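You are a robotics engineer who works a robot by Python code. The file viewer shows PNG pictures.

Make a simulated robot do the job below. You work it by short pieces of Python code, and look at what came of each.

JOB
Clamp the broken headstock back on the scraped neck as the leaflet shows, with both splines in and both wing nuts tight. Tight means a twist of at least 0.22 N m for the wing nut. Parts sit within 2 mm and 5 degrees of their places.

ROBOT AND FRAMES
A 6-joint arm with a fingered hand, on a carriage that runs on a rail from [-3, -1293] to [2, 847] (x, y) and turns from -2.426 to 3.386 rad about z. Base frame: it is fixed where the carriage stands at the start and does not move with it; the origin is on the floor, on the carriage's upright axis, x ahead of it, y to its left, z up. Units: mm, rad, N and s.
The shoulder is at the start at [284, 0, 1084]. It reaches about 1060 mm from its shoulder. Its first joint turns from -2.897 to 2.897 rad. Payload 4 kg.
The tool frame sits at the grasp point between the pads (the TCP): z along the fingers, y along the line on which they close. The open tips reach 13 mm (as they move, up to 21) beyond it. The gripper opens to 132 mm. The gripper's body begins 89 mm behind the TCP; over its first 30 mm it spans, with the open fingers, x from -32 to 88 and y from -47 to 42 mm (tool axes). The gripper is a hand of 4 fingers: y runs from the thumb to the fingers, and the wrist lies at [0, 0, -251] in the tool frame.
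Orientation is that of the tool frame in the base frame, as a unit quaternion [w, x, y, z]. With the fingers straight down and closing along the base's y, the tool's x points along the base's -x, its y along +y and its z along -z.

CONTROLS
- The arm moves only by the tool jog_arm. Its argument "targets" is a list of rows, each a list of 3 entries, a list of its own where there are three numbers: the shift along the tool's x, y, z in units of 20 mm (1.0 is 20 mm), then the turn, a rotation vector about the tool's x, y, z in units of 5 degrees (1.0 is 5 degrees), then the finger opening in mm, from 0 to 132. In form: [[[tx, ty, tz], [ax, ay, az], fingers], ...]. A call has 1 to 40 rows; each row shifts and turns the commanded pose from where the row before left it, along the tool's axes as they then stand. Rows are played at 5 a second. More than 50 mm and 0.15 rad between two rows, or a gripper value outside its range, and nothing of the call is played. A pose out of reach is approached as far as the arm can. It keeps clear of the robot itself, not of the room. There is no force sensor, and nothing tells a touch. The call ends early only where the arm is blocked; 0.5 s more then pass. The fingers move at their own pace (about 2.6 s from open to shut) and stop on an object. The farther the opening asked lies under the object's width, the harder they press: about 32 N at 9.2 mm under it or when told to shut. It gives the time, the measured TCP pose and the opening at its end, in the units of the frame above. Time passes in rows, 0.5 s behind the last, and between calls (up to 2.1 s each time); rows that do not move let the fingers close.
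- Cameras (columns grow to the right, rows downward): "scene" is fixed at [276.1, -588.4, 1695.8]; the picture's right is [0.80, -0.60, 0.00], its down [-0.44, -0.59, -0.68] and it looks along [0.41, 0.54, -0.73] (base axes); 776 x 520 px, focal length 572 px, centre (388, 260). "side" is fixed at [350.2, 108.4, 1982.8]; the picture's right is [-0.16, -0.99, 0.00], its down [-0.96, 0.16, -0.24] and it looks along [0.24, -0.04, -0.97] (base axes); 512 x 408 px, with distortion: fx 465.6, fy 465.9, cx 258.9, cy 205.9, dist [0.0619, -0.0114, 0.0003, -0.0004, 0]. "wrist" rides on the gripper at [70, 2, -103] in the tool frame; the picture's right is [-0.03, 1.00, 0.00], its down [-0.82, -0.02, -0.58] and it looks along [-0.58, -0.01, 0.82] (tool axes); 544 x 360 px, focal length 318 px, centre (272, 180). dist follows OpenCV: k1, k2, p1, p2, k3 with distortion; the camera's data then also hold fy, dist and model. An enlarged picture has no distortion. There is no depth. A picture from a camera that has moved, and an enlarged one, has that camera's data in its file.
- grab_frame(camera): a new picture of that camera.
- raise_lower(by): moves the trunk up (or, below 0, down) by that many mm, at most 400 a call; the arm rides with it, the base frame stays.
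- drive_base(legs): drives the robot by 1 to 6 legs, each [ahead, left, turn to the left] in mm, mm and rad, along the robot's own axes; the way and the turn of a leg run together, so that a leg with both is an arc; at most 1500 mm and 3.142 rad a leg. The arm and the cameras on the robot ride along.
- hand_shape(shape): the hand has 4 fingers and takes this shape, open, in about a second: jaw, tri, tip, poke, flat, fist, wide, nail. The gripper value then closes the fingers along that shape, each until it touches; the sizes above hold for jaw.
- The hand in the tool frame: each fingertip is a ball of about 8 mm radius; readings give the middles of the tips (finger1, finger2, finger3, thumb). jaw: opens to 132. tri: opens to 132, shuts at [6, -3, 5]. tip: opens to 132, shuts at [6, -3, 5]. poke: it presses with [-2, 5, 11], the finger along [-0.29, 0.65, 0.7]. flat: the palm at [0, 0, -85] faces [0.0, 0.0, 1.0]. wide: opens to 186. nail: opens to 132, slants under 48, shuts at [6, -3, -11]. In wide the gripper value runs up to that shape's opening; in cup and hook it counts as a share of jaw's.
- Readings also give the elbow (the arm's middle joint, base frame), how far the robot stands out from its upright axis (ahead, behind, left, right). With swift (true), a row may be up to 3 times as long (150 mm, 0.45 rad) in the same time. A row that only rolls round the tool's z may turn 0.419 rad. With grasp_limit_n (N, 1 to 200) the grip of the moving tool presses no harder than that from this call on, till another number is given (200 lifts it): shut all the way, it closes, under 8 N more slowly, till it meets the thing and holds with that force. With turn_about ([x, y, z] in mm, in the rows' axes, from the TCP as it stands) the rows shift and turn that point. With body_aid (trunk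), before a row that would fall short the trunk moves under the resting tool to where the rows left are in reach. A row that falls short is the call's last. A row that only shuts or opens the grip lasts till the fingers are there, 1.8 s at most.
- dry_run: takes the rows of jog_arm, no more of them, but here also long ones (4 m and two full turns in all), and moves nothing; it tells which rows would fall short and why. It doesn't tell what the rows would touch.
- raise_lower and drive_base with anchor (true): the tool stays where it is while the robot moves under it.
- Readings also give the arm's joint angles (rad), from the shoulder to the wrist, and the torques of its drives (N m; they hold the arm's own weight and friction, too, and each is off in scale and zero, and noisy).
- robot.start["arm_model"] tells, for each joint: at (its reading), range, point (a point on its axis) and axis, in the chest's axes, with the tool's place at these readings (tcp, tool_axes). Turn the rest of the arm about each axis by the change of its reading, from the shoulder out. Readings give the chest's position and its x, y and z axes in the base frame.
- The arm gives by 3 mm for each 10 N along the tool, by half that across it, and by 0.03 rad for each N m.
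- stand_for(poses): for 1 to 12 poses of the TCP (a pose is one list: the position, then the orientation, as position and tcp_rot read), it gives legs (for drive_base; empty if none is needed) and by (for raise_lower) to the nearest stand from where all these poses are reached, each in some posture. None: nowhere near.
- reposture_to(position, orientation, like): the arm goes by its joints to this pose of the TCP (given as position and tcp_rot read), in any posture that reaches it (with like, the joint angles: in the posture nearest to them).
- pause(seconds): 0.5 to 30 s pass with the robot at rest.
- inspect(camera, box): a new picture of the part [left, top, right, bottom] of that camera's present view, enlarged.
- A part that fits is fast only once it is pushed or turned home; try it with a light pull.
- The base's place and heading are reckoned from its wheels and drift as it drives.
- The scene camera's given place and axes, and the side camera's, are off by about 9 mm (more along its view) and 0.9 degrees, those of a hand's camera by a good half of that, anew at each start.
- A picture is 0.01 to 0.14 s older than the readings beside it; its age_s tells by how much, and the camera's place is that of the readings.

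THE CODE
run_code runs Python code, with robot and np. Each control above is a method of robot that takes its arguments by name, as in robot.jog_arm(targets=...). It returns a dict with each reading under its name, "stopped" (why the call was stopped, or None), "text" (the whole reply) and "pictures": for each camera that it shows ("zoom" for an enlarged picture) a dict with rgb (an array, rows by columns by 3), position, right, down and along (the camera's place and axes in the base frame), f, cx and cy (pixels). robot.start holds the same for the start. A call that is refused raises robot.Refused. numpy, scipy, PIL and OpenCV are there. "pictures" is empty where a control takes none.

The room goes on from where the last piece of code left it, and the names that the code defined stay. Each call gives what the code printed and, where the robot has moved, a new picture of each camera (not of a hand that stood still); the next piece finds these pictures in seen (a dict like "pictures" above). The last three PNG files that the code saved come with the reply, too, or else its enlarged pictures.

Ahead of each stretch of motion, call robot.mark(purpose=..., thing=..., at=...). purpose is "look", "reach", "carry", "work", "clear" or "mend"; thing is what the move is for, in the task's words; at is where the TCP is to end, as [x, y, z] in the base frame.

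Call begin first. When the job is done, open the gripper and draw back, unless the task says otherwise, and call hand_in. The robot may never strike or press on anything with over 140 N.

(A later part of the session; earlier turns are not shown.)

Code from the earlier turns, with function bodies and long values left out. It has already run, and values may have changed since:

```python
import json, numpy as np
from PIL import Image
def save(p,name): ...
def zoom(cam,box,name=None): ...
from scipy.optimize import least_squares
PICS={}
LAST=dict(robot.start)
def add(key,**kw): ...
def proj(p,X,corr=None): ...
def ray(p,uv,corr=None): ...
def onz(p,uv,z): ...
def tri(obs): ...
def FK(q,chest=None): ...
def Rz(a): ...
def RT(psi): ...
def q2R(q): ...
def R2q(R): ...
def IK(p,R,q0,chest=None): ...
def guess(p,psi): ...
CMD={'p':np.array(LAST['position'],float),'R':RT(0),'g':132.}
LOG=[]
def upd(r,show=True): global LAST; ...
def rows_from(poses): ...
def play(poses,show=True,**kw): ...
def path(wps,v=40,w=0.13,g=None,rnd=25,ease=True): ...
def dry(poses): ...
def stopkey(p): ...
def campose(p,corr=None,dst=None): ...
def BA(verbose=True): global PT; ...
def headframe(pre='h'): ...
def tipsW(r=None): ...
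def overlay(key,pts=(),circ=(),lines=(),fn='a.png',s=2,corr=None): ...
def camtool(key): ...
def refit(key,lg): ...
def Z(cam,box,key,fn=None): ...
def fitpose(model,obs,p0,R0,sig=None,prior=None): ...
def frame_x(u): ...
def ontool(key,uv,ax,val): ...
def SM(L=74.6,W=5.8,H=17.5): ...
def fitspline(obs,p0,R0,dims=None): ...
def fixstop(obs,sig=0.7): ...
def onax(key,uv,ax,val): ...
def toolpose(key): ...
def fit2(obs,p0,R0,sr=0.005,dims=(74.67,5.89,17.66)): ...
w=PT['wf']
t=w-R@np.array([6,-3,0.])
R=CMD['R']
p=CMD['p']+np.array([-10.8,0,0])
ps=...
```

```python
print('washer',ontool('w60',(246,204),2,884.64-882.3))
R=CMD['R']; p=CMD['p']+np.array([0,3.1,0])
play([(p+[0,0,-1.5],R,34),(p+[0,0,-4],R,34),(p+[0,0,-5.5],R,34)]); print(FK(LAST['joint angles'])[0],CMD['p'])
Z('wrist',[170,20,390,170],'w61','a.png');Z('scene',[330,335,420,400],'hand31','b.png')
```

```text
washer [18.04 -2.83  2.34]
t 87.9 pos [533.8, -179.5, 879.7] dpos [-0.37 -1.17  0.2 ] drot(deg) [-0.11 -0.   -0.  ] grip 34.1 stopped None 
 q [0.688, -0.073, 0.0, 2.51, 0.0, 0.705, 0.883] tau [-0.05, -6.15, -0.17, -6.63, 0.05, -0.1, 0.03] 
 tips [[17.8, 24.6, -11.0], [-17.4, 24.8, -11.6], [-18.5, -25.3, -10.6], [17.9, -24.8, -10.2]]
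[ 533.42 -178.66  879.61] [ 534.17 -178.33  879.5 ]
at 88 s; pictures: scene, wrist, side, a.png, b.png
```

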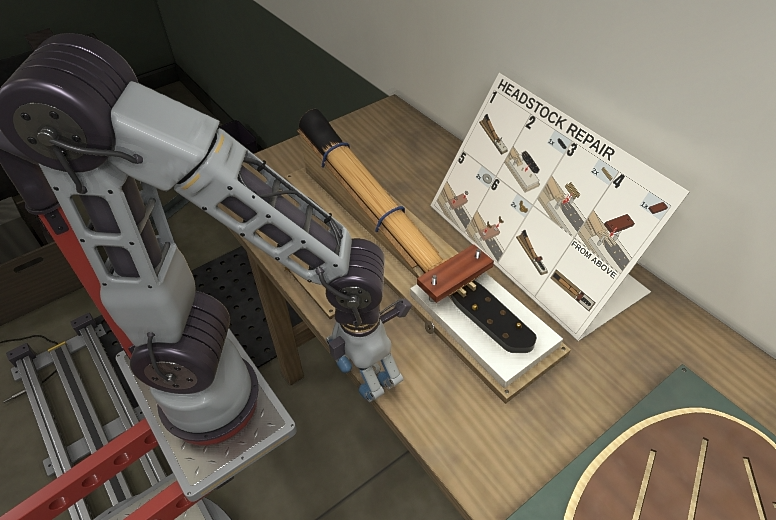

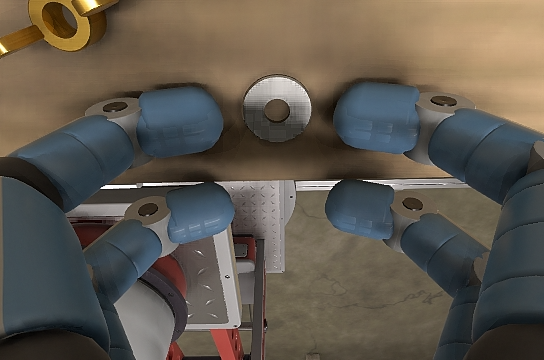

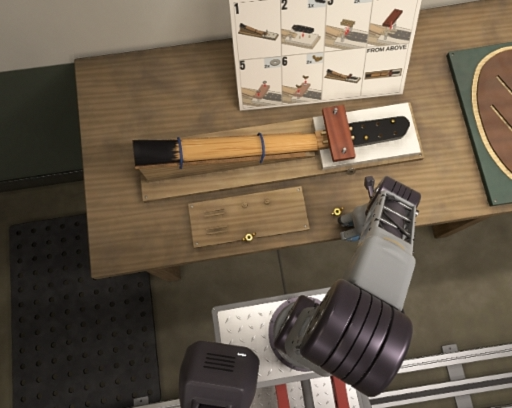

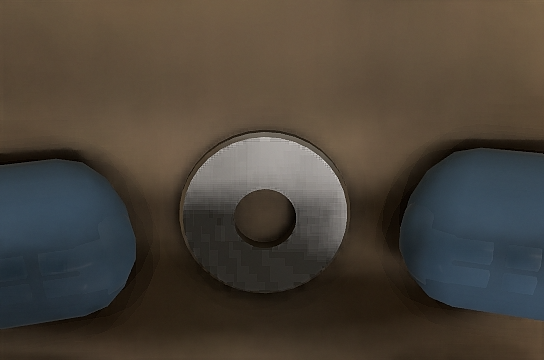

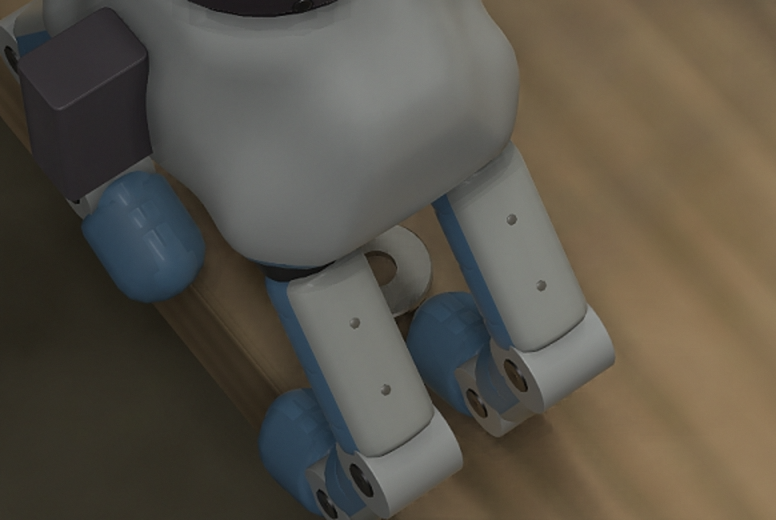

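```python
R=CMD['R']; p=CMD['p']+np.array([0,0,-1.0])
play([(p,R,34),(p,R,0),(p,R,0)],grasp_limit_n=5); print(FK(LAST['joint angles'])[0],CMD['p'])
Z('wrist',[170,20,390,170],'w62','a.png');Z('scene',[330,335,420,400],'hand32','b.png')
```

```text
t 89.8 pos [533.1, -179.4, 878.6] dpos [-1.07 -1.07  0.1 ] drot(deg) [-0.11 -0.   -0.  ] grip 7.5 stopped None 
 q [0.688, -0.072, 0.0, 2.512, 0.0, 0.702, 0.883] tau [-0.02, -6.81, -0.52, -6.91, -0.02, -0.07, 0.09] 
 tips [[17.5, 15.2, -10.4], [-18.0, 6.6, -12.0], [-17.6, -6.9, -11.0], [17.5, -16.0, -10.0]]
[ 533.04 -178.44  878.78] [ 534.17 -178.33  878.5 ]
at 90 s; pictures: scene, wrist, side, a.png, b.png
```

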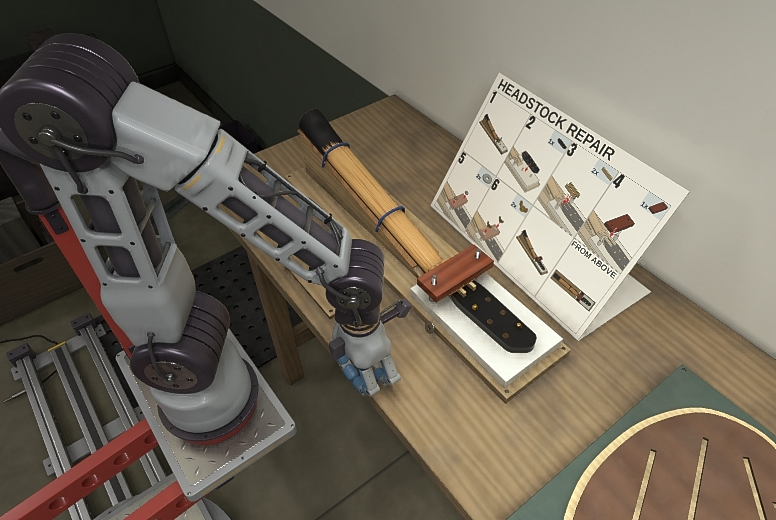

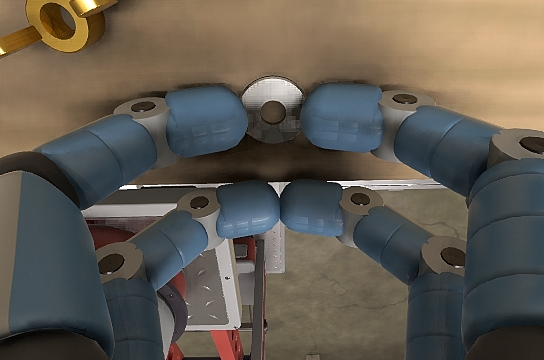

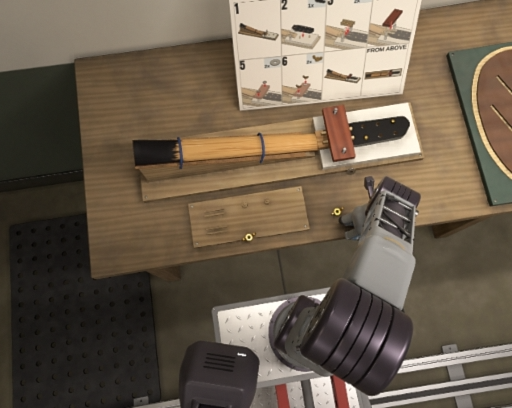

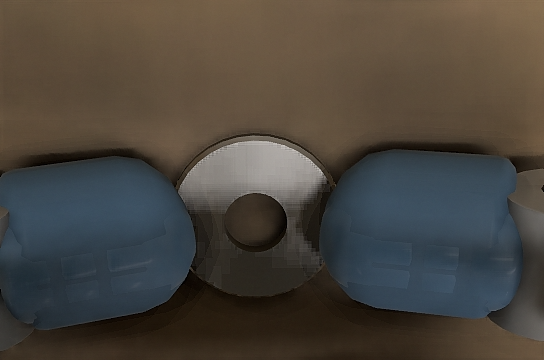

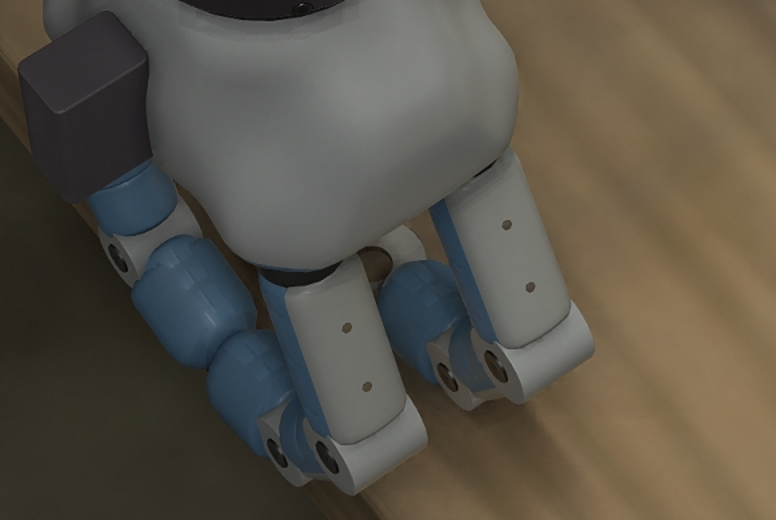

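```python
robot.mark(purpose='carry',thing='washer',at=[786,-149,968])
R=CMD['R']; p=CMD['p']
play([(p+[0,0,z],R,0) for z in (4,11,19,27)]); print(FK(LAST['joint angles'])[0],CMD['p'])
Z('wrist',[210,60,340,160],'w63','a.png');Z('scene',[330,325,420,390],'hand33','b.png')
```

```text
t 91.0 pos [532.6, -178.2, 905.6] dpos [-1.57  0.13  0.1 ] drot(deg) [-0.11 -0.   -0.  ] grip 5.7 stopped None 
 q [0.688, -0.133, 0.0, 2.475, 0.0, 0.798, 0.883] tau [0.26, -4.62, -0.3, -7.94, 0.02, -0.04, 0.09] 
 tips [[17.5, 15.2, -10.4], [-17.7, 6.1, -11.6], [-17.8, -6.0, -10.6], [18.6, -16.1, -9.3]]
[ 532.11 -177.66  906.56] [ 534.17 -178.33  905.5 ]
at 91 s; pictures: scene, wrist, side, a.png, b.png
```

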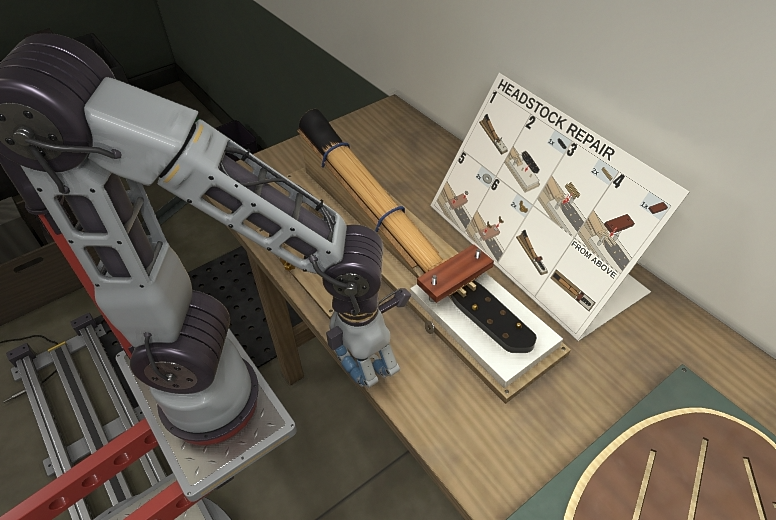

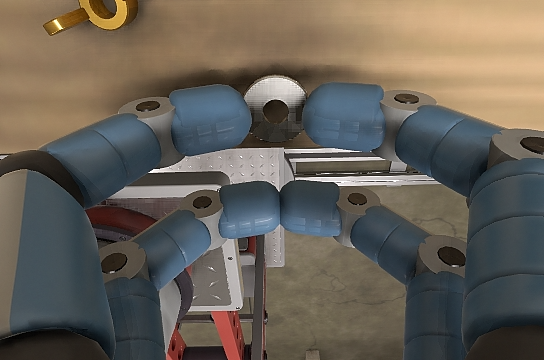

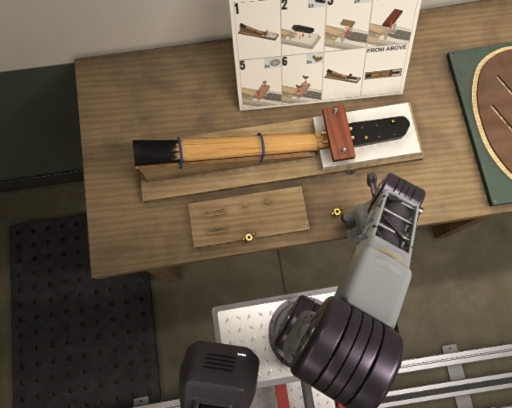

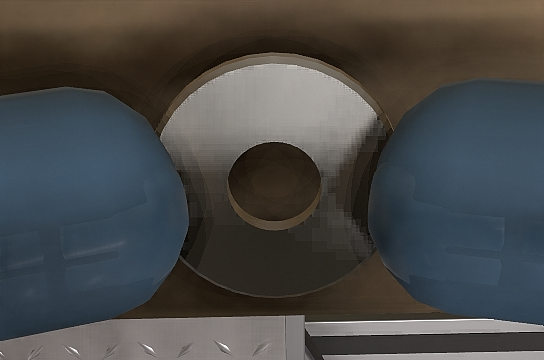

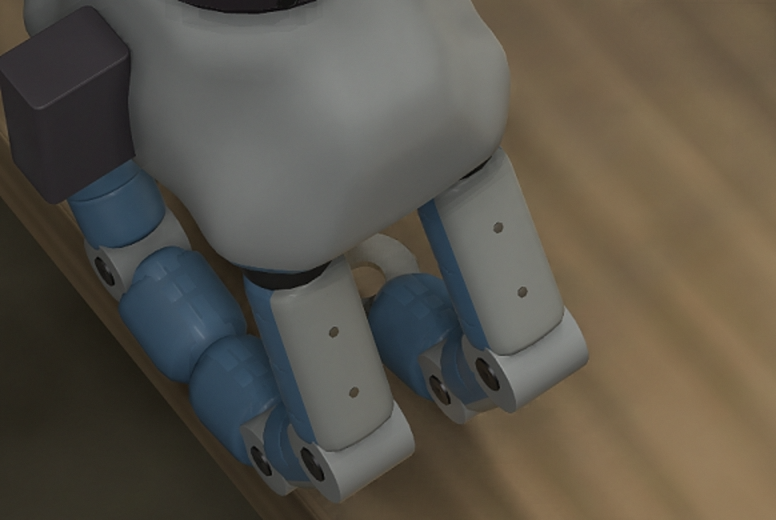

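```python
wt=ontool('w63',(274.5,186),2,-3.2); print(wt,'hole dia',np.linalg.norm(ontool('w63',(228,186),2,-3.2)-ontool('w63',(321.5,185),2,-3.2)))
R=RT(-180); t=PT['stF']-R@wt+[0,0,6.5]; print(t)
ps=path([([548,-176,960],R),([640,-162,1008],R),([t[0]-4,t[1],1008],R),(t,R)],v=26,rnd=14,g=0)
print(len(ps)); dry(ps); play(ps); print(FK(LAST['joint angles'])[0],CMD['p'])
Z('wrist',[210,50,340,160],'w64','a.png');Z('scene',[435,215,515,285],'hand34','b.png')
```

```text
[17.91 -0.61 -3.2 ] hole dia 8.688057208618183
[ 786.01 -149.48  984.75]
15
every row is in reach
fingertips at the last pose, as now bent (base frame): [[804.0, -166.0, 995.0], [768.0, -157.0, 996.0], [768.0, -145.0, 996.0], [804.0, -135.0, 994.0]]
t 94.4 pos [785.1, -151.2, 984.8] dpos [-0.91 -1.72  0.05] drot(deg) [ 0.11  0.11 -0.  ] grip 5.7 stopped None 
 q [0.309, 0.239, 0.0, 1.794, 0.0, 1.108, 1.262] tau [-0.02, -16.16, 0.21, -8.48, -0.02, -0.13, 0.05] 
 tips [[17.5, 15.2, -10.4], [-17.7, 6.1, -11.6], [-17.8, -6.0, -10.6], [18.6, -16.1, -9.3]]
[ 785.27 -149.13  985.01] [ 786.01 -149.48  984.75]
at 94 s; pictures: scene, wrist, side, a.png, b.png
```

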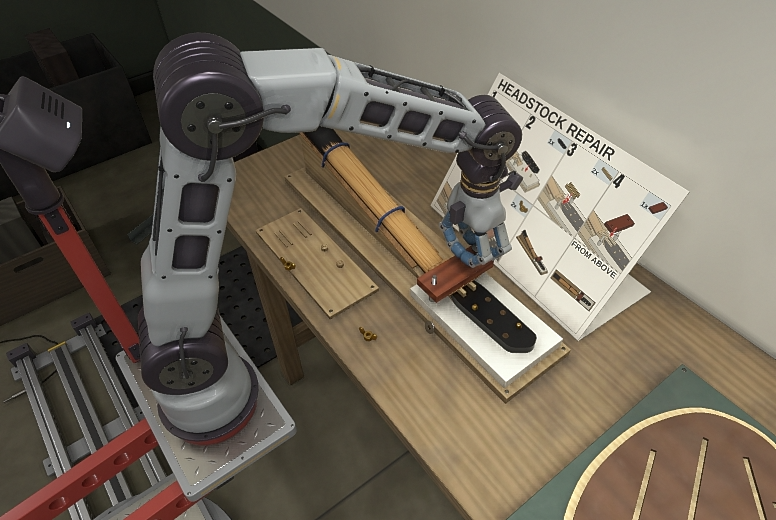

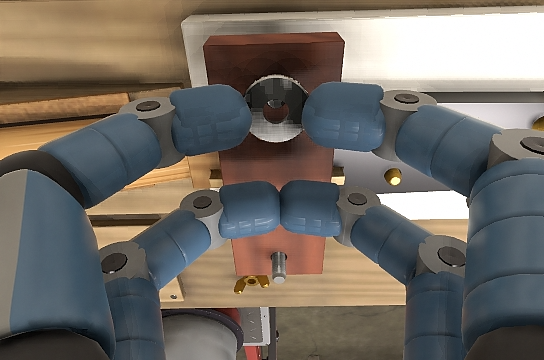

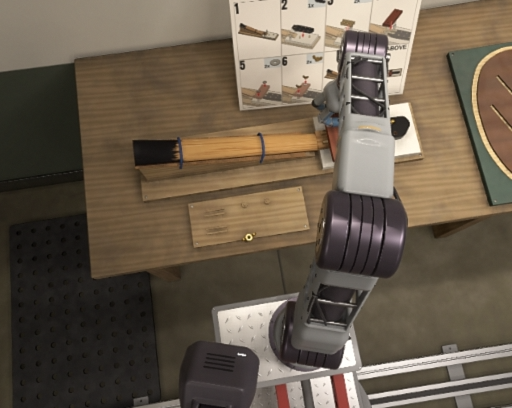

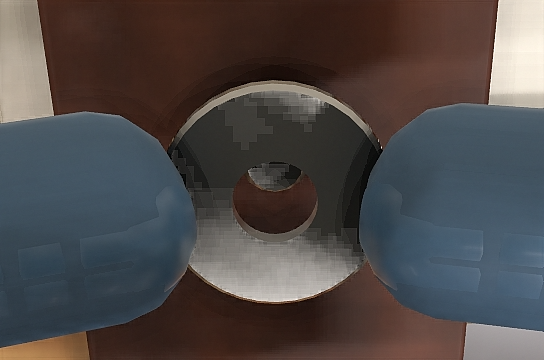

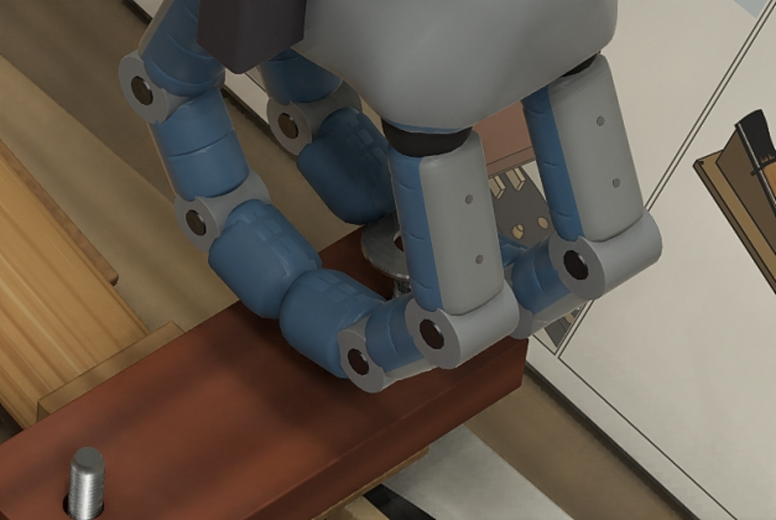

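```python
zt=985.01+3.2
print('washer',onz('w64',(275.5,202),zt),'stud -x edge',onz('w64',(273.5,191),981.45),'pred',proj('w64',PT['stF']+[-2.9,0,0]),proj('w64',PT['stF']+[-3.85,0,-1.5]))
print('stud top dia',np.linalg.norm(onz('w44',(240.5,136),981.45)-onz('w44',(299.5,136),981.45)),'shaft',np.linalg.norm(onz('w44',(231.5,118),979.8)-onz('w44',(307,118),979.8)))
ob=np.array([(362,243),(370,264),(394,276),(408,276)]); 
for uv in ob: x=onz('hand34',uv,zt); print(x,np.linalg.norm((x-PT['stF'])[:2]))
```

```text
washer [ 803.16 -148.65  988.21] stud -x edge [ 801.5  -148.48  981.45] pred [277.15 195.06] [277.13 197.71]
stud top dia 6.016443239759144 shaft 7.7514247100240965
[ 793.01 -141.74  988.21] 13.034744481998137
[ 789.87 -147.86  988.21] 14.088373885047247
[ 791.63 -154.1   988.21] 13.361009366134038
[ 794.18 -156.09  988.21] 12.129951436946195
at 94 s; pictures: none, as the robot has not moved
```

```python
R=CMD['R']; p=CMD['p']+[1.1,0,0]
play([(p+[0,0,-2.5],R,0),(p+[0,0,-4.3],R,0)]); print(FK(LAST['joint angles'])[0],CMD['p'])
Z('wrist',[230,70,320,140],'w65','a.png')
```

```text
t 95.1 pos [787.3, -150.3, 979.5] dpos [ 0.19 -0.82 -0.95] drot(deg) [ 0.  0. -0.] grip 5.7 stopped None 
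 q [0.307, 0.246, 0.0, 1.798, 0.0, 1.098, 1.264] tau [0.23, -16.21, -0.3, -8.48, 0.04, -0.11, 0.12] 
 tips [[17.5, 15.2, -10.4], [-17.7, 6.1, -11.6], [-17.8, -6.0, -10.6], [18.6, -16.1, -9.3]]
[ 786.61 -148.52  980.14] [ 787.11 -149.48  980.45]
at 95 s; pictures: scene, wrist, side, a.png
```

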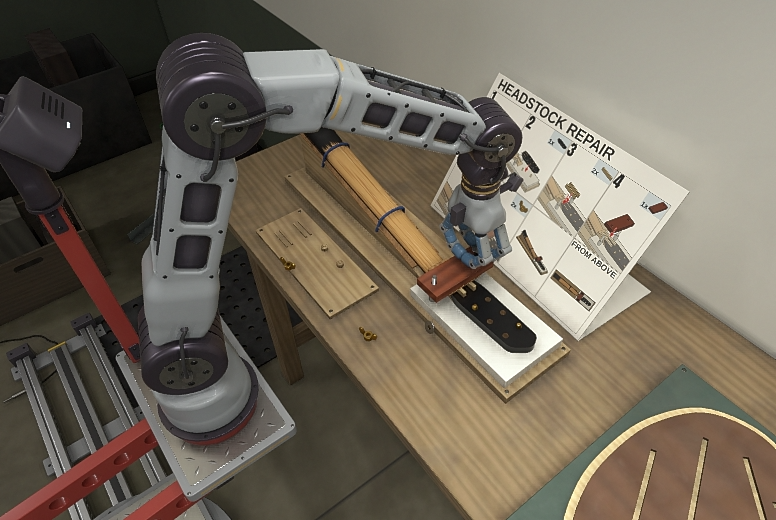

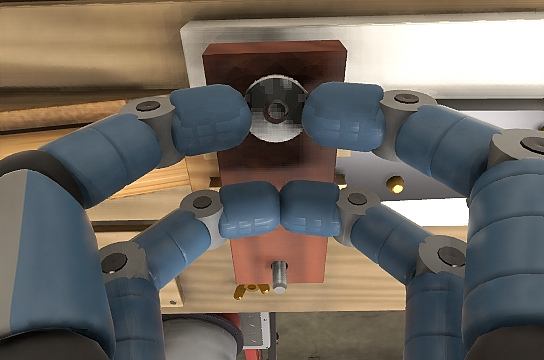

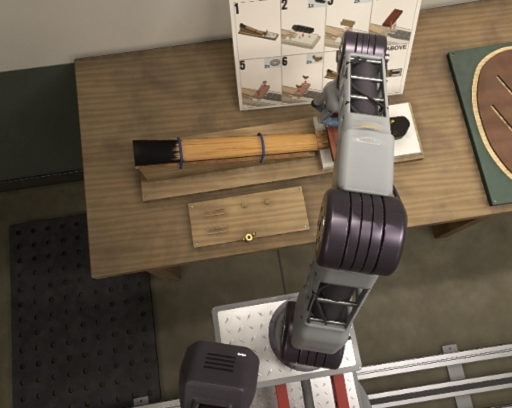

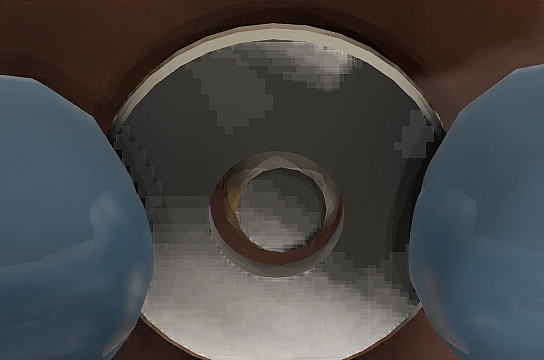

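```python
R=CMD['R']; p=CMD['p']+[-0.1,-0.3,0]
play([(p+[0,0,-z],R,0) for z in (1.5,3.5,7,11,14.2)]); print(FK(LAST['joint angles'])[0],CMD['p'])
Z('wrist',[215,60,335,160],'w66','a.png')
```

```text
t 96.5 pos [787.7, -151.1, 964.9] dpos [ 0.69 -1.32 -1.35] drot(deg) [ 0.  0. -0.] grip 5.7 stopped None 
 q [0.309, 0.258, 0.0, 1.82, 0.0, 1.061, 1.262] tau [-0.22, -15.74, -0.56, -8.75, -0.01, -0.05, 0.07] 
 tips [[17.5, 15.2, -10.4], [-17.7, 6.1, -11.6], [-17.8, -6.0, -10.6], [18.6, -16.1, -9.3]]
[ 787.02 -149.69  966.48] [ 787.01 -149.78  966.25]
at 96 s; pictures: scene, wrist, side, a.png
```

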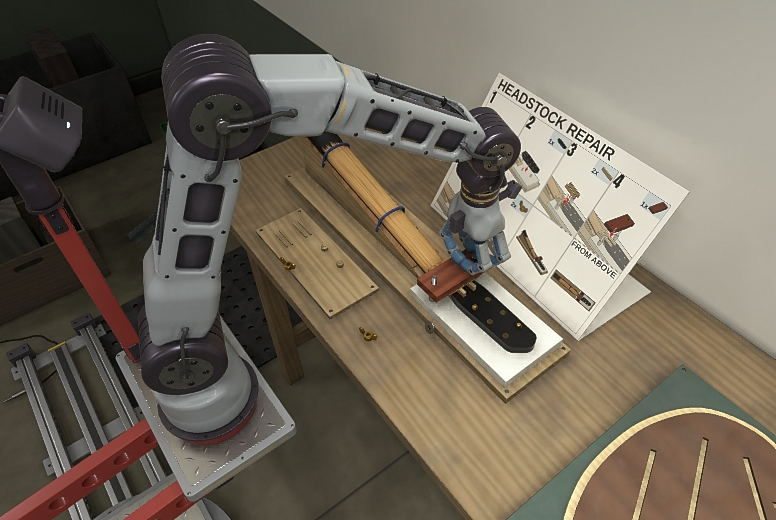

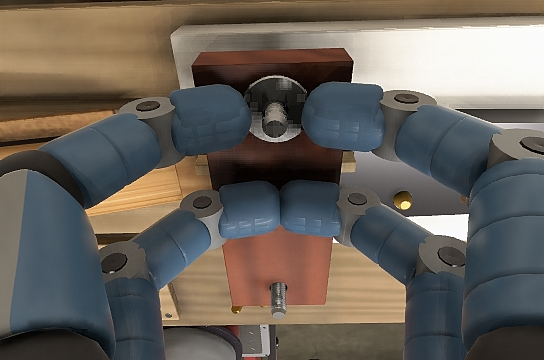

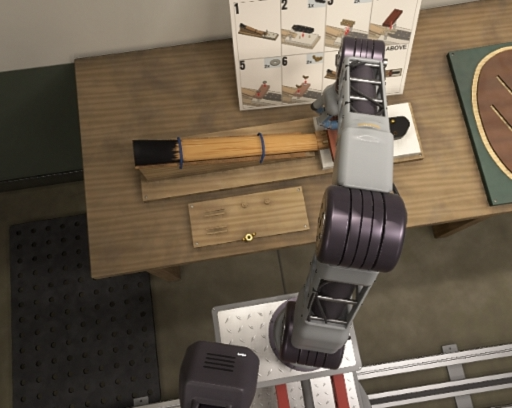

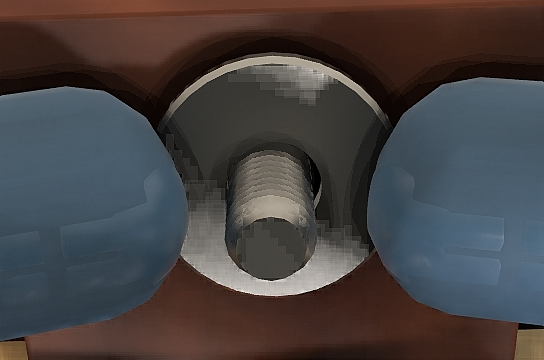

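```python
Z('scene',[410,312,452,342],'lw1','a.png'); save(PICS['w9'],'b.png')
im=Image.fromarray(np.asarray(PICS['w9']['rgb']).astype(np.uint8)).crop((150,100,300,270)).resize((750,850),Image.BICUBIC); im.save('c.png')
```

```text
at 96 s; pictures: a.png, b.png, c.png
```

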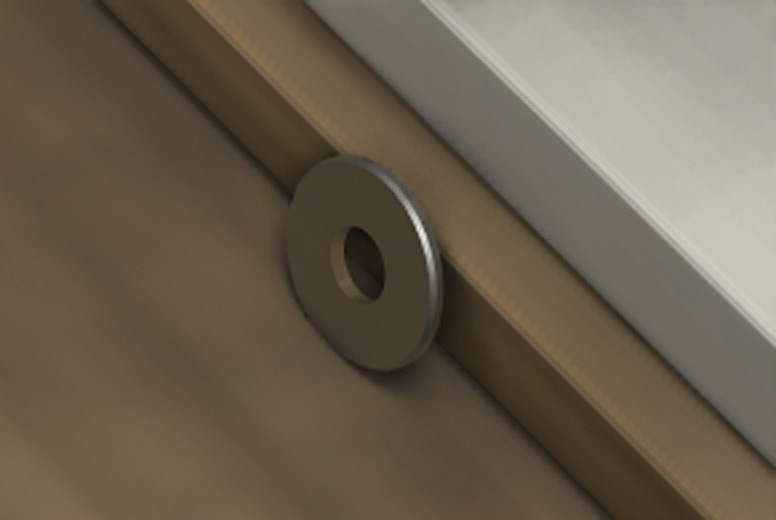

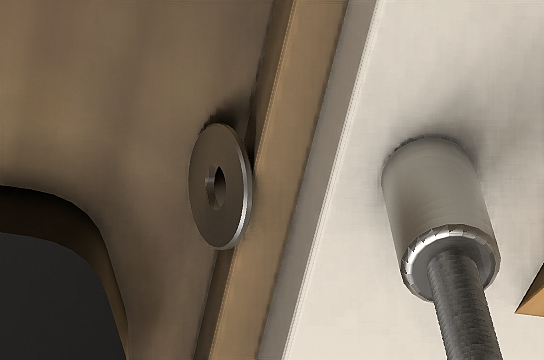

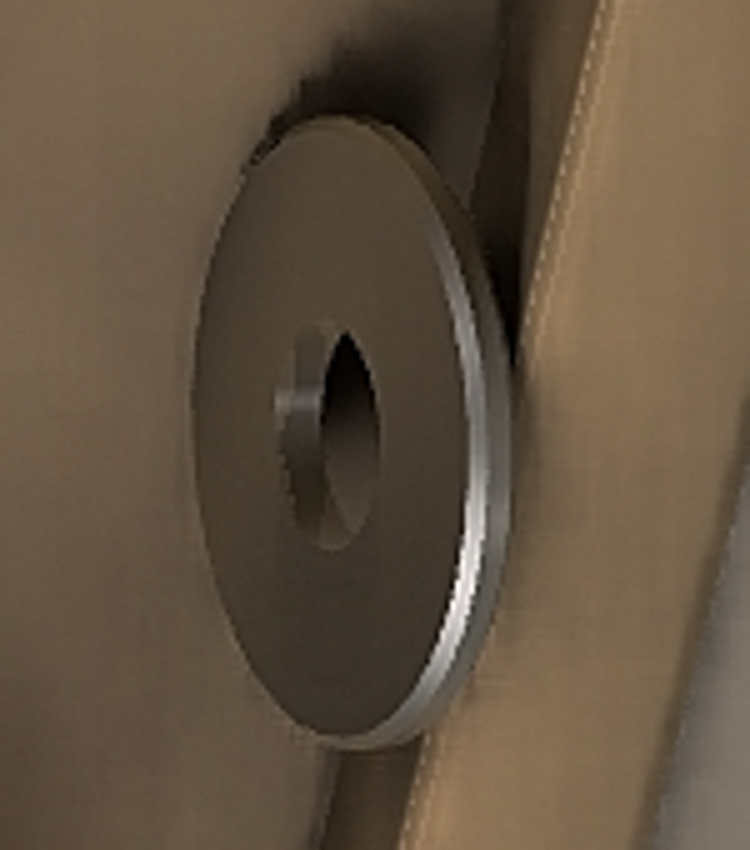

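```python
def fitcircle(obs,c0,n0,rad,prior=None):
    def circ(x,r,ts):
        n=np.array([-np.sin(x[3])*np.cos(x[4]),-np.sin(x[3])*np.sin(x[4]),np.cos(x[3])]); e1=np.cross(n,[0,1,0.]); e1/=np.linalg.norm(e1); e2=np.cross(n,e1)
        return x[:3]+r*(np.outer(np.cos(ts),e1)+np.outer(np.sin(ts),e2))
    ts=np.linspace(0,2*np.pi,1441)
    def f(x):
        out=[]
        for k,ri,pts in obs:
            U=proj(k,circ(x,rad[ri],ts)); cen=U.mean(0); o,_=campose(PICS[k]); mm=np.linalg.norm(x[:3]-o)/PICS[k]['f']
            for uv in pts:
                dd=np.linalg.norm(U-uv,axis=1); i=dd.argmin(); tv=U[(i+1)%1440]-U[i-1]; nv=np.array([tv[1],-tv[0]])/np.linalg.norm(tv); out.append((U[i]-uv)@nv*mm)
        return np.array(out)
    s=least_squares(f,np.r_[c0,n0],diff_step=1e-4,x_scale=[1,1,1,.05,.05]); print('rms mm',np.sqrt(np.mean(s.fun**2)).round(3),'centre',s.x[:3],'tilt,yaw',np.degrees(s.x[3:])); return s.x
cv=lambda L:[(150+u/5,100+v/5) for u,v in L]
obs=[('w9',0,cv([(192,400),(204,270),(255,168),(325,123),(385,158),(440,270),(468,420),(462,560),(425,670),(350,735),(280,700),(220,570)])),
     ('w9',1,cv([(277,410),(320,320),(380,440),(335,549),(290,500)])),
     ('lw1',0,[(287,240),(300,185),(340,157),(385,185),(415,230),(428,290),(418,345),(385,369),(335,348),(298,295)]),
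     ('lw1',1,[(331,255),(353,226),(385,270),(365,302)])]
wl=fitcircle(obs,[674,-175,892],[1.2,0],[11.35,4.35])
print('base top edge',onz('w9',(150+590/5,100+60/5),898.3),onz('w9',(150+410/5,100+820/5),898.3),'foot',onz('w9',(150+497/5,100+60/5),880.4),onz('w9',(150+325/5,100+830/5),880.4),PT['jA'])
for z in (896,897,898,899): print(z,onz('lw1',(260,75),z),onz('w9',(150+590/5,100+60/5),z))
print('foot',onz('lw1',(200,108),880.4),'white foot',onz('lw1',(400,95),898))
```

```text
rms mm 0.173 centre [ 673.87 -175.23  891.66] tilt,yaw [69.12 -2.93]
base top edge [ 679.13 -153.75  898.3 ] [ 679.08 -187.98  898.3 ] foot [ 679.11 -164.84  880.4 ] [ 679.26 -201.63  880.4 ] [689.23 327.39 898.5 ]
896 [ 679.63 -151.3   896.  ] [ 679.58 -155.11  896.  ]
897 [ 679.13 -151.87  897.  ] [ 679.39 -154.52  897.  ]
898 [ 678.63 -152.43  898.  ] [ 679.19 -153.93  898.  ]
899 [ 678.13 -152.99  899.  ] [ 679.   -153.34  899.  ]
foot [ 679.2  -141.95  880.4 ] white foot [ 689.03 -163.97  898.  ]
at 96 s; pictures: none, as the robot has not moved
```

```python
R=CMD['R']; p=CMD['p']
robot.mark(purpose='clear',thing='washer',at=[p[0],p[1],1000])
play([(p,R,32),(p+[0,0,1],R,32),(p+[0,0,8],R,32),(p+[0,0,24],R,32)],show=False)
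robot.mark(purpose='reach',thing='washer',at=[651,-175,880])
ps=path([([775,-151,1008],RT(-170)),([690,-166,1012],RT(-60)),([648,-175.2,985],RT(-6)),([648,-175.2,955],RT(0)),([650,-175.2,918],RT(0))],v=30,w=0.14,rnd=10,g=34)
print(len(ps)); dry(ps); play(ps); print(FK(LAST['joint angles'])[0],CMD['p'])
Z('wrist',[200,110,360,240],'w67','a.png');Z('scene',[385,225,515,345],'hand35','b.png')
```

```text
26
every row is in reach
fingertips at the last pose, as now bent (base frame): [[632.0, -153.0, 929.0], [668.0, -153.0, 929.0], [668.0, -201.0, 929.0], [632.0, -201.0, 929.0]]
t 104.5 pos [649.0, -177.0, 918.3] dpos [-1.  -1.8  0.3] drot(deg) [0.11 0.   0.  ] grip 32.7 stopped None 
 q [0.489, 0.065, 0.0, 2.224, 0.002, 0.853, -2.061] tau [0.32, -10.78, -0.35, -7.39, 0.0, -0.06, 0.1] 
 tips [[18.6, 25.7, -11.1], [-18.2, 25.4, -10.2], [-18.2, -24.7, -10.7], [17.2, -24.6, -10.7]]
[ 647.71 -175.63  917.59] [ 650.  -175.2  918. ]
at 105 s; pictures: scene, wrist, side, a.png, b.png
```

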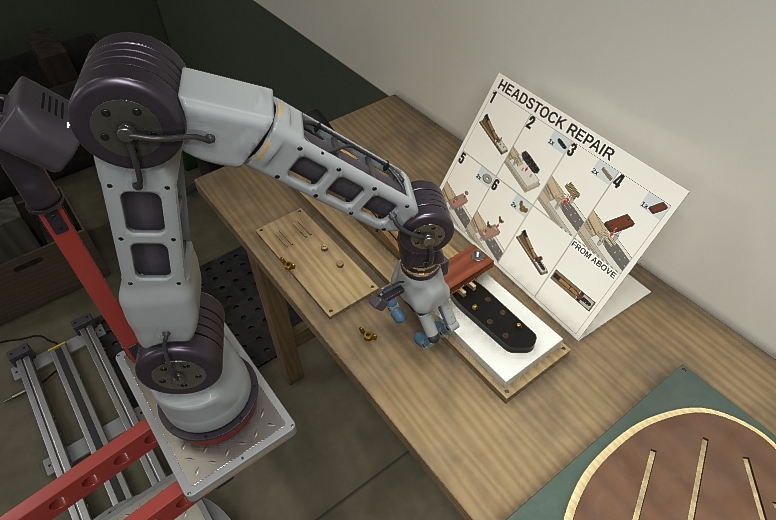

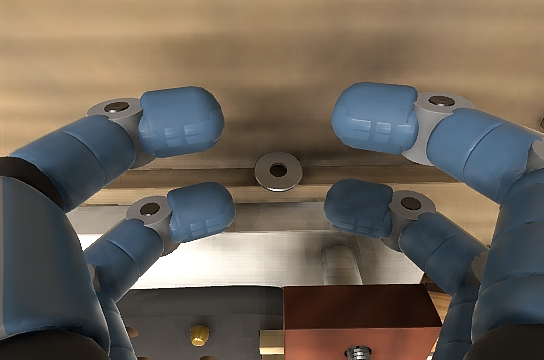

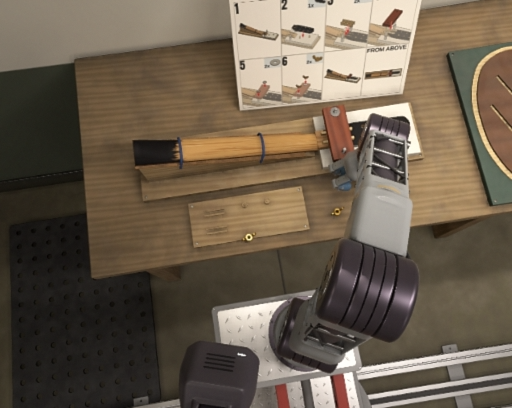

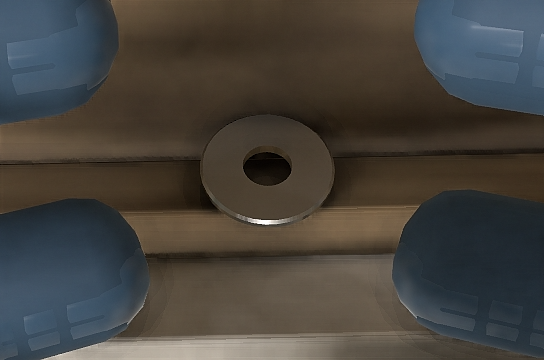

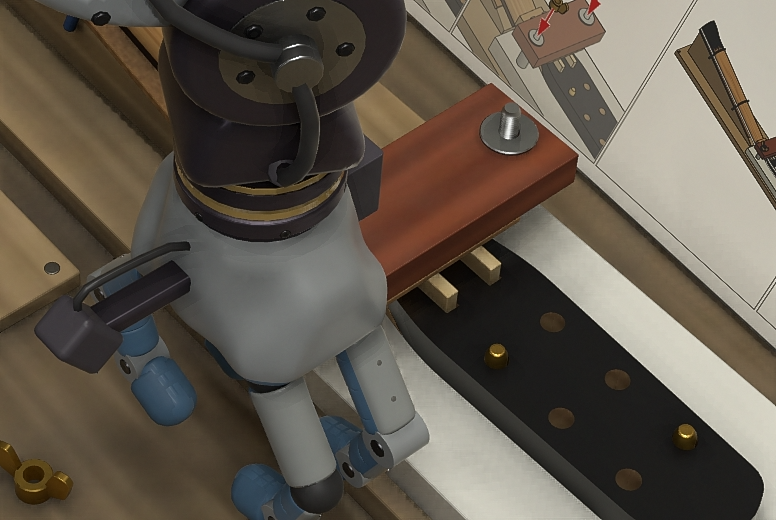

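```python
print(onz('w67',(267.5,166),891.66),ontool('w67',(267.5,166),2,917.59-891.66),'foot',onz('w67',(100,161),880.4),'edge',onz('w67',(170,209),897.5))
R=RT(0)
ps=[(np.array([650.5,-175.2,908]),R,34),(np.array([651,-175.2,896]),R,34),(np.array([651.5,-175.2,886]),R,34),(np.array([651.8,-175.2,880.5]),R,34)]
play(ps); print(FK(LAST['joint angles'])[0],CMD['p'])
Z('wrist',[200,150,360,270],'w68','a.png');Z('scene',[400,305,470,360],'hand36','b.png')
```

```text
[ 672.78 -175.44  891.66] [-25.05   0.16  25.93] foot [ 678.27 -207.22  880.4 ] edge [ 677.38 -192.58  897.5 ]
t 105.8 pos [652.4, -177.6, 880.0] dpos [ 0.6 -2.4 -0.5] drot(deg) [0.11 0.   0.  ] grip 32.7 stopped None 
 q [0.487, 0.131, 0.0, 2.264, 0.003, 0.745, -2.059] tau [-0.37, -10.91, -0.39, -7.6, -0.02, -0.11, 0.16] 
 tips [[18.6, 25.7, -11.1], [-18.2, 25.4, -10.2], [-18.2, -24.7, -10.7], [17.2, -24.6, -10.7]]
[ 651.   -176.43  880.7 ] [ 651.8 -175.2  880.5]
at 106 s; pictures: scene, wrist, side, a.png, b.png
```

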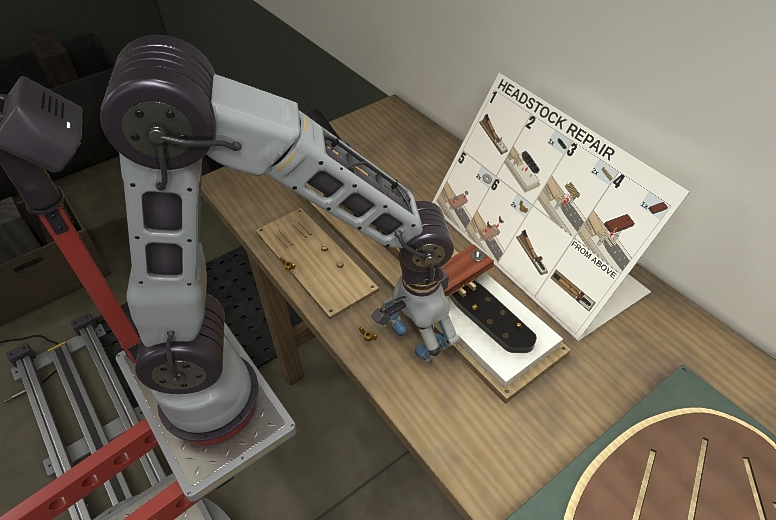

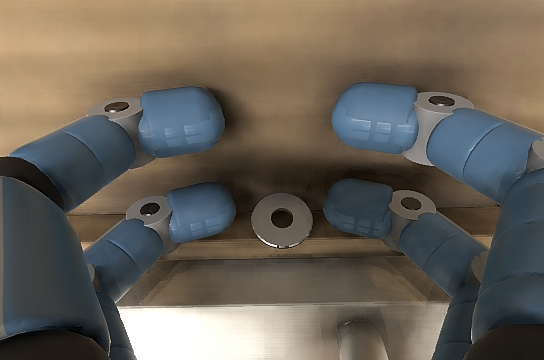

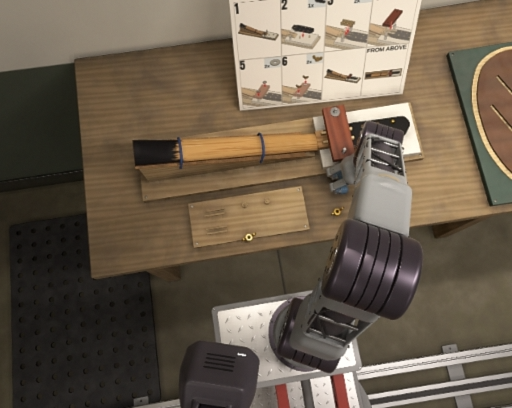

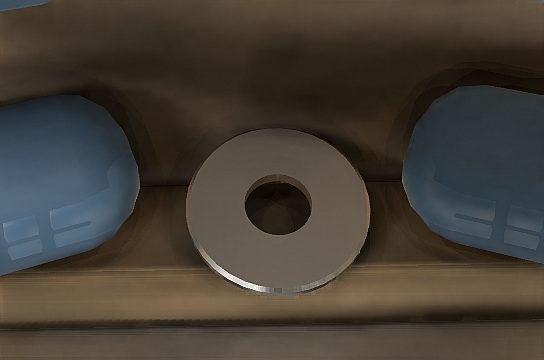

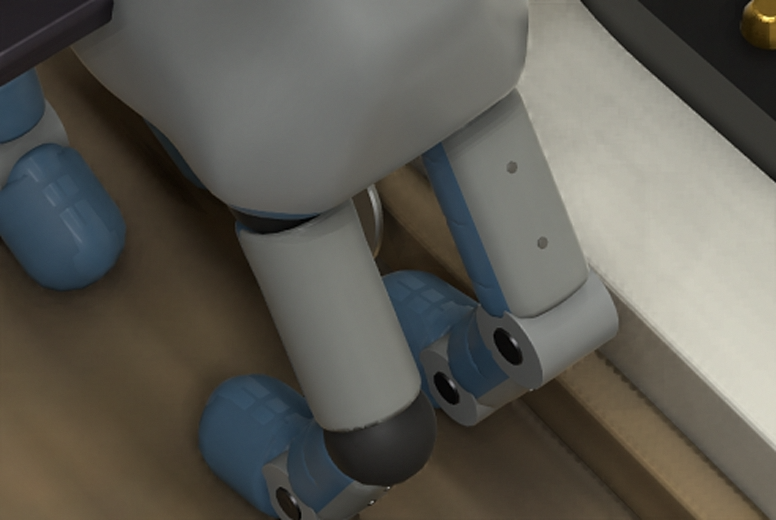

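```python
print('washer',ontool('w68',(278.5,205),2,880.7-891.66),'foot',ontool('w68',(165,186),2,0.3),'edge',ontool('w68',(170,266),2,880.7-897.5))
print('apex',ontool('w68',(140,183),2,-10.5),ontool('w68',(402,180),2,-10.5))
print(LOG[-1]['joint torques'],LOG[-2]['joint torques'])
```

```text
washer [-23.06   1.01 -10.96] foot [-29.25 -15.01   0.3 ] edge [-27.84 -13.07 -16.8 ]
apex [-19.2  -16.69 -10.5 ] [-19.62  16.84 -10.5 ]
[-0.37, -10.91, -0.39, -7.6, -0.02, -0.11, 0.16] [0.32, -10.78, -0.35, -7.39, 0.0, -0.06, 0.1]
at 106 s; pictures: none, as the robot has not moved
```

```python
R=CMD['R']; p=CMD['p']+[1.4,0.8,0]
play([(p,R,34),(p,R,8),(p,R,8)],grasp_limit_n=5); print(FK(LAST['joint angles'])[0],CMD['p'])
Z('wrist',[200,150,360,270],'w69','a.png')
```

```text
t 108.1 pos [652.7, -176.8, 881.1] dpos [-0.5 -2.4  0.6] drot(deg) [ 0.   -0.11  0.  ] grip 8.1 stopped None 
 q [0.483, 0.131, 0.0, 2.265, 0.003, 0.744, -2.056] tau [-0.63, -10.9, -0.15, -8.0, 0.1, -0.56, 0.13] 
 tips [[18.0, 11.9, -11.0], [-18.3, 13.6, -10.1], [-18.1, -13.5, -10.5], [18.5, -11.3, -11.8]]
[ 651.49 -174.96  880.42] [ 653.2 -174.4  880.5]
at 108 s; pictures: scene, wrist, side, a.png
```

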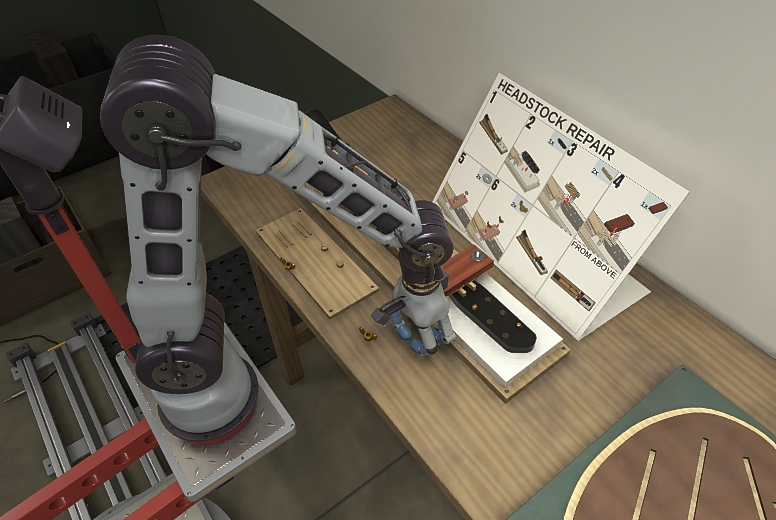

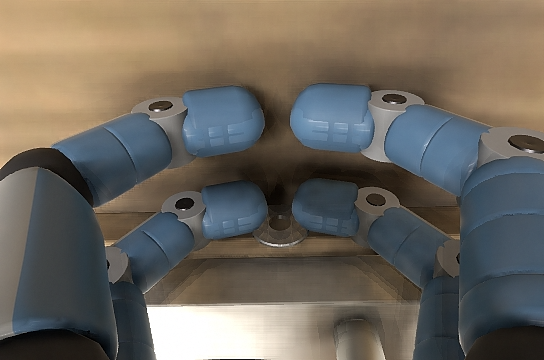

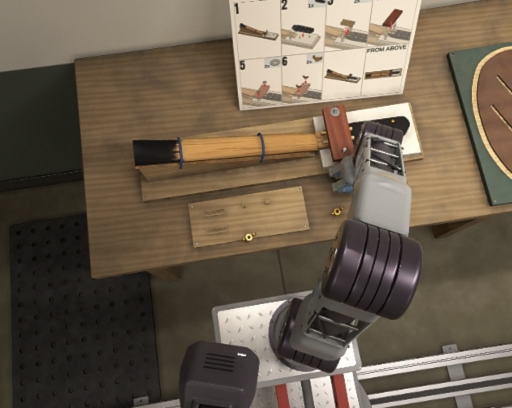

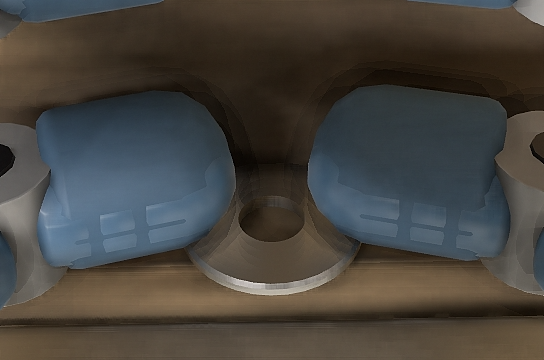

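```python
robot.mark(purpose='mend',thing='washer',at=[659,-175,903])
R=CMD['R']; p=CMD['p']
play([(p+[-3,0,0.5],R,8),(p+[-6,-0.4,5],R,8),(p+[-6,-0.6,17],R,8),(p+[-3,-0.8,29],R,8)]); print(FK(LAST['joint angles'])[0],CMD['p'])
Z('wrist',[200,130,360,250],'w70','a.png');Z('scene',[400,305,470,360],'hand37','b.png')
```

```text
t 109.3 pos [650.5, -175.6, 912.1] dpos [ 0.3 -0.4  2.6] drot(deg) [ 0.   -0.11  0.  ] grip 8.6 stopped None 
 q [0.485, 0.077, 0.0, 2.229, 0.002, 0.833, -2.058] tau [-0.09, -10.13, -0.47, -8.02, 0.02, 0.04, 0.05] 
 tips [[18.0, 11.9, -11.0], [-18.1, 11.5, -10.8], [-17.8, -11.9, -10.7], [18.5, -11.3, -11.8]]
[ 650.13 -175.27  911.52] [ 650.2 -175.2  909.5]
at 109 s; pictures: scene, wrist, side, a.png, b.png
```

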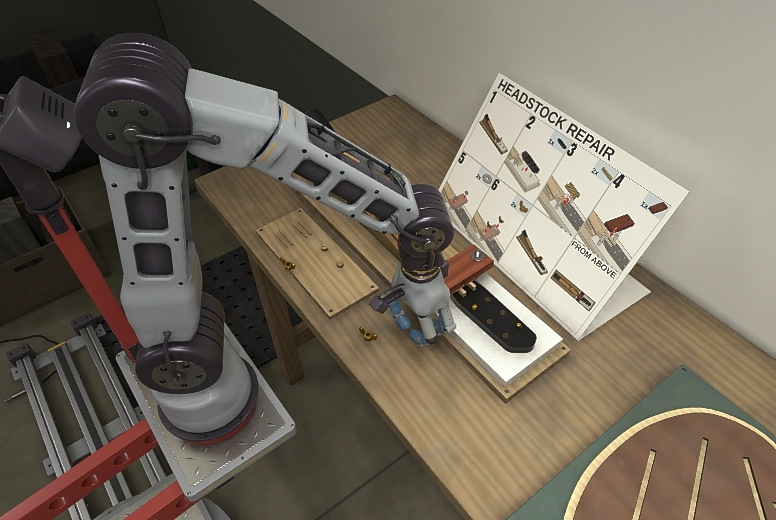

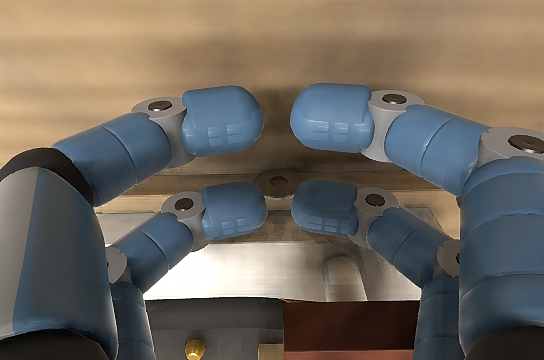

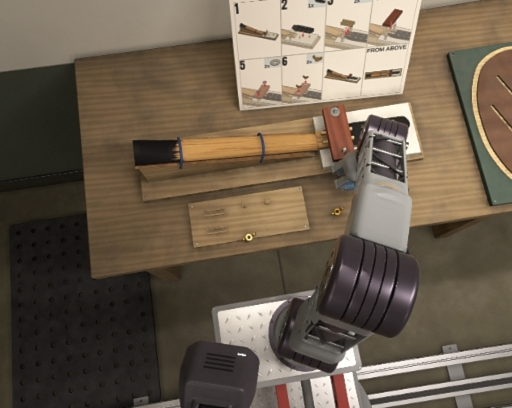

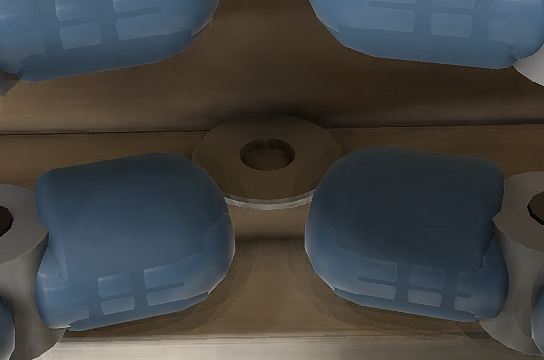

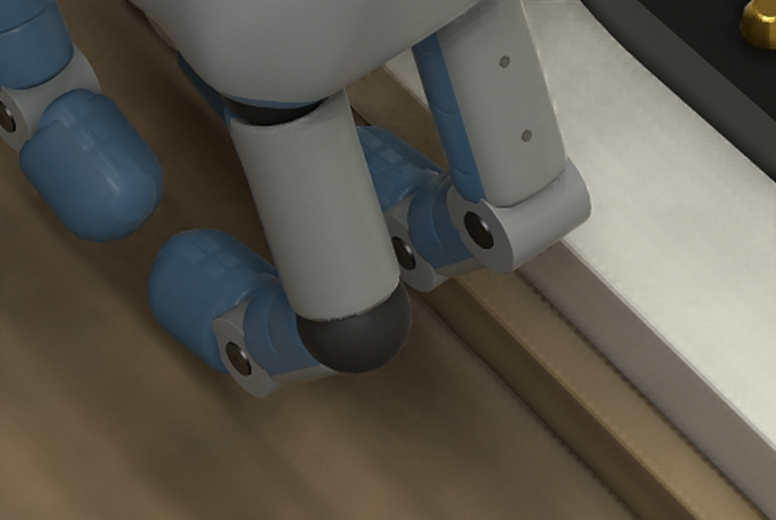

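```python
Z('wrist',[235,155,325,215],'w71','a.png')
print('centre',onz('w70',(267,155.5),892),'top',onz('w70',(268,204),903.3),onz('w70',(268,209),903.3),'bottom',onz('w70',(267,115),880.4),'foot',onz('w70',(150,131),880.4),'white foot',onz('w70',(270,240),897.5),'white top',onz('w70',(270,335),920.5))
print(ontool('w70',(268,206),2,911.52-903.3))
```

```text
centre [ 677.81 -175.26  892.  ] top [ 678.54 -175.32  903.3 ] [ 679.51 -175.33  903.3 ] bottom [ 677.82 -175.06  880.4 ] foot [ 680.56 -195.04  880.4 ] white foot [ 690.73 -175.05  897.5 ] white top [ 688.32 -175.48  920.5 ]
[-28.7   -0.08   8.22]
at 109 s; pictures: a.png
```

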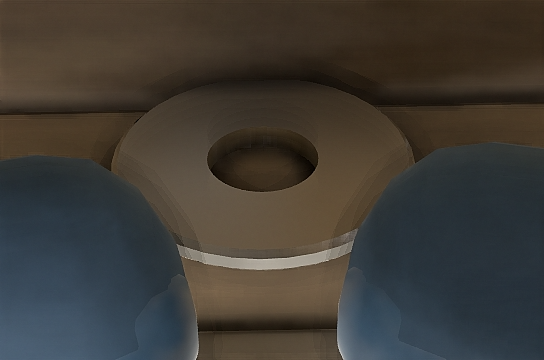

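```python
R=CMD['R']; y=-175.2
P=lambda x,z:np.array([x,y,z])
play([(P(656,909),R,0),(P(659.5,906),R,0),(P(659.8,903),R,0),(P(659.8,901.2),R,0),(P(659.8,900.8),R,0)],show=True); print(FK(LAST['joint angles'])[0],CMD['p'])
Z('wrist',[200,140,360,260],'w72','a.png')
```

```text
t 110.4 pos [659.4, -176.6, 900.4] dpos [-0.4 -1.4 -0.4] drot(deg) [0.11 0.   0.  ] grip 0.0 stopped None 
 q [0.476, 0.108, 0.0, 2.22, 0.002, 0.81, -2.049] tau [-0.05, -11.21, -0.23, -6.72, 0.0, -0.1, 0.1] 
 tips [[18.3, 4.8, -11.4], [-17.8, 5.4, -11.3], [-18.0, -5.6, -11.3], [17.5, -6.4, -10.7]]
[ 659.14 -176.03  902.4 ] [ 659.8 -175.2  900.8]
at 110 s; pictures: scene, wrist, side, a.png
```

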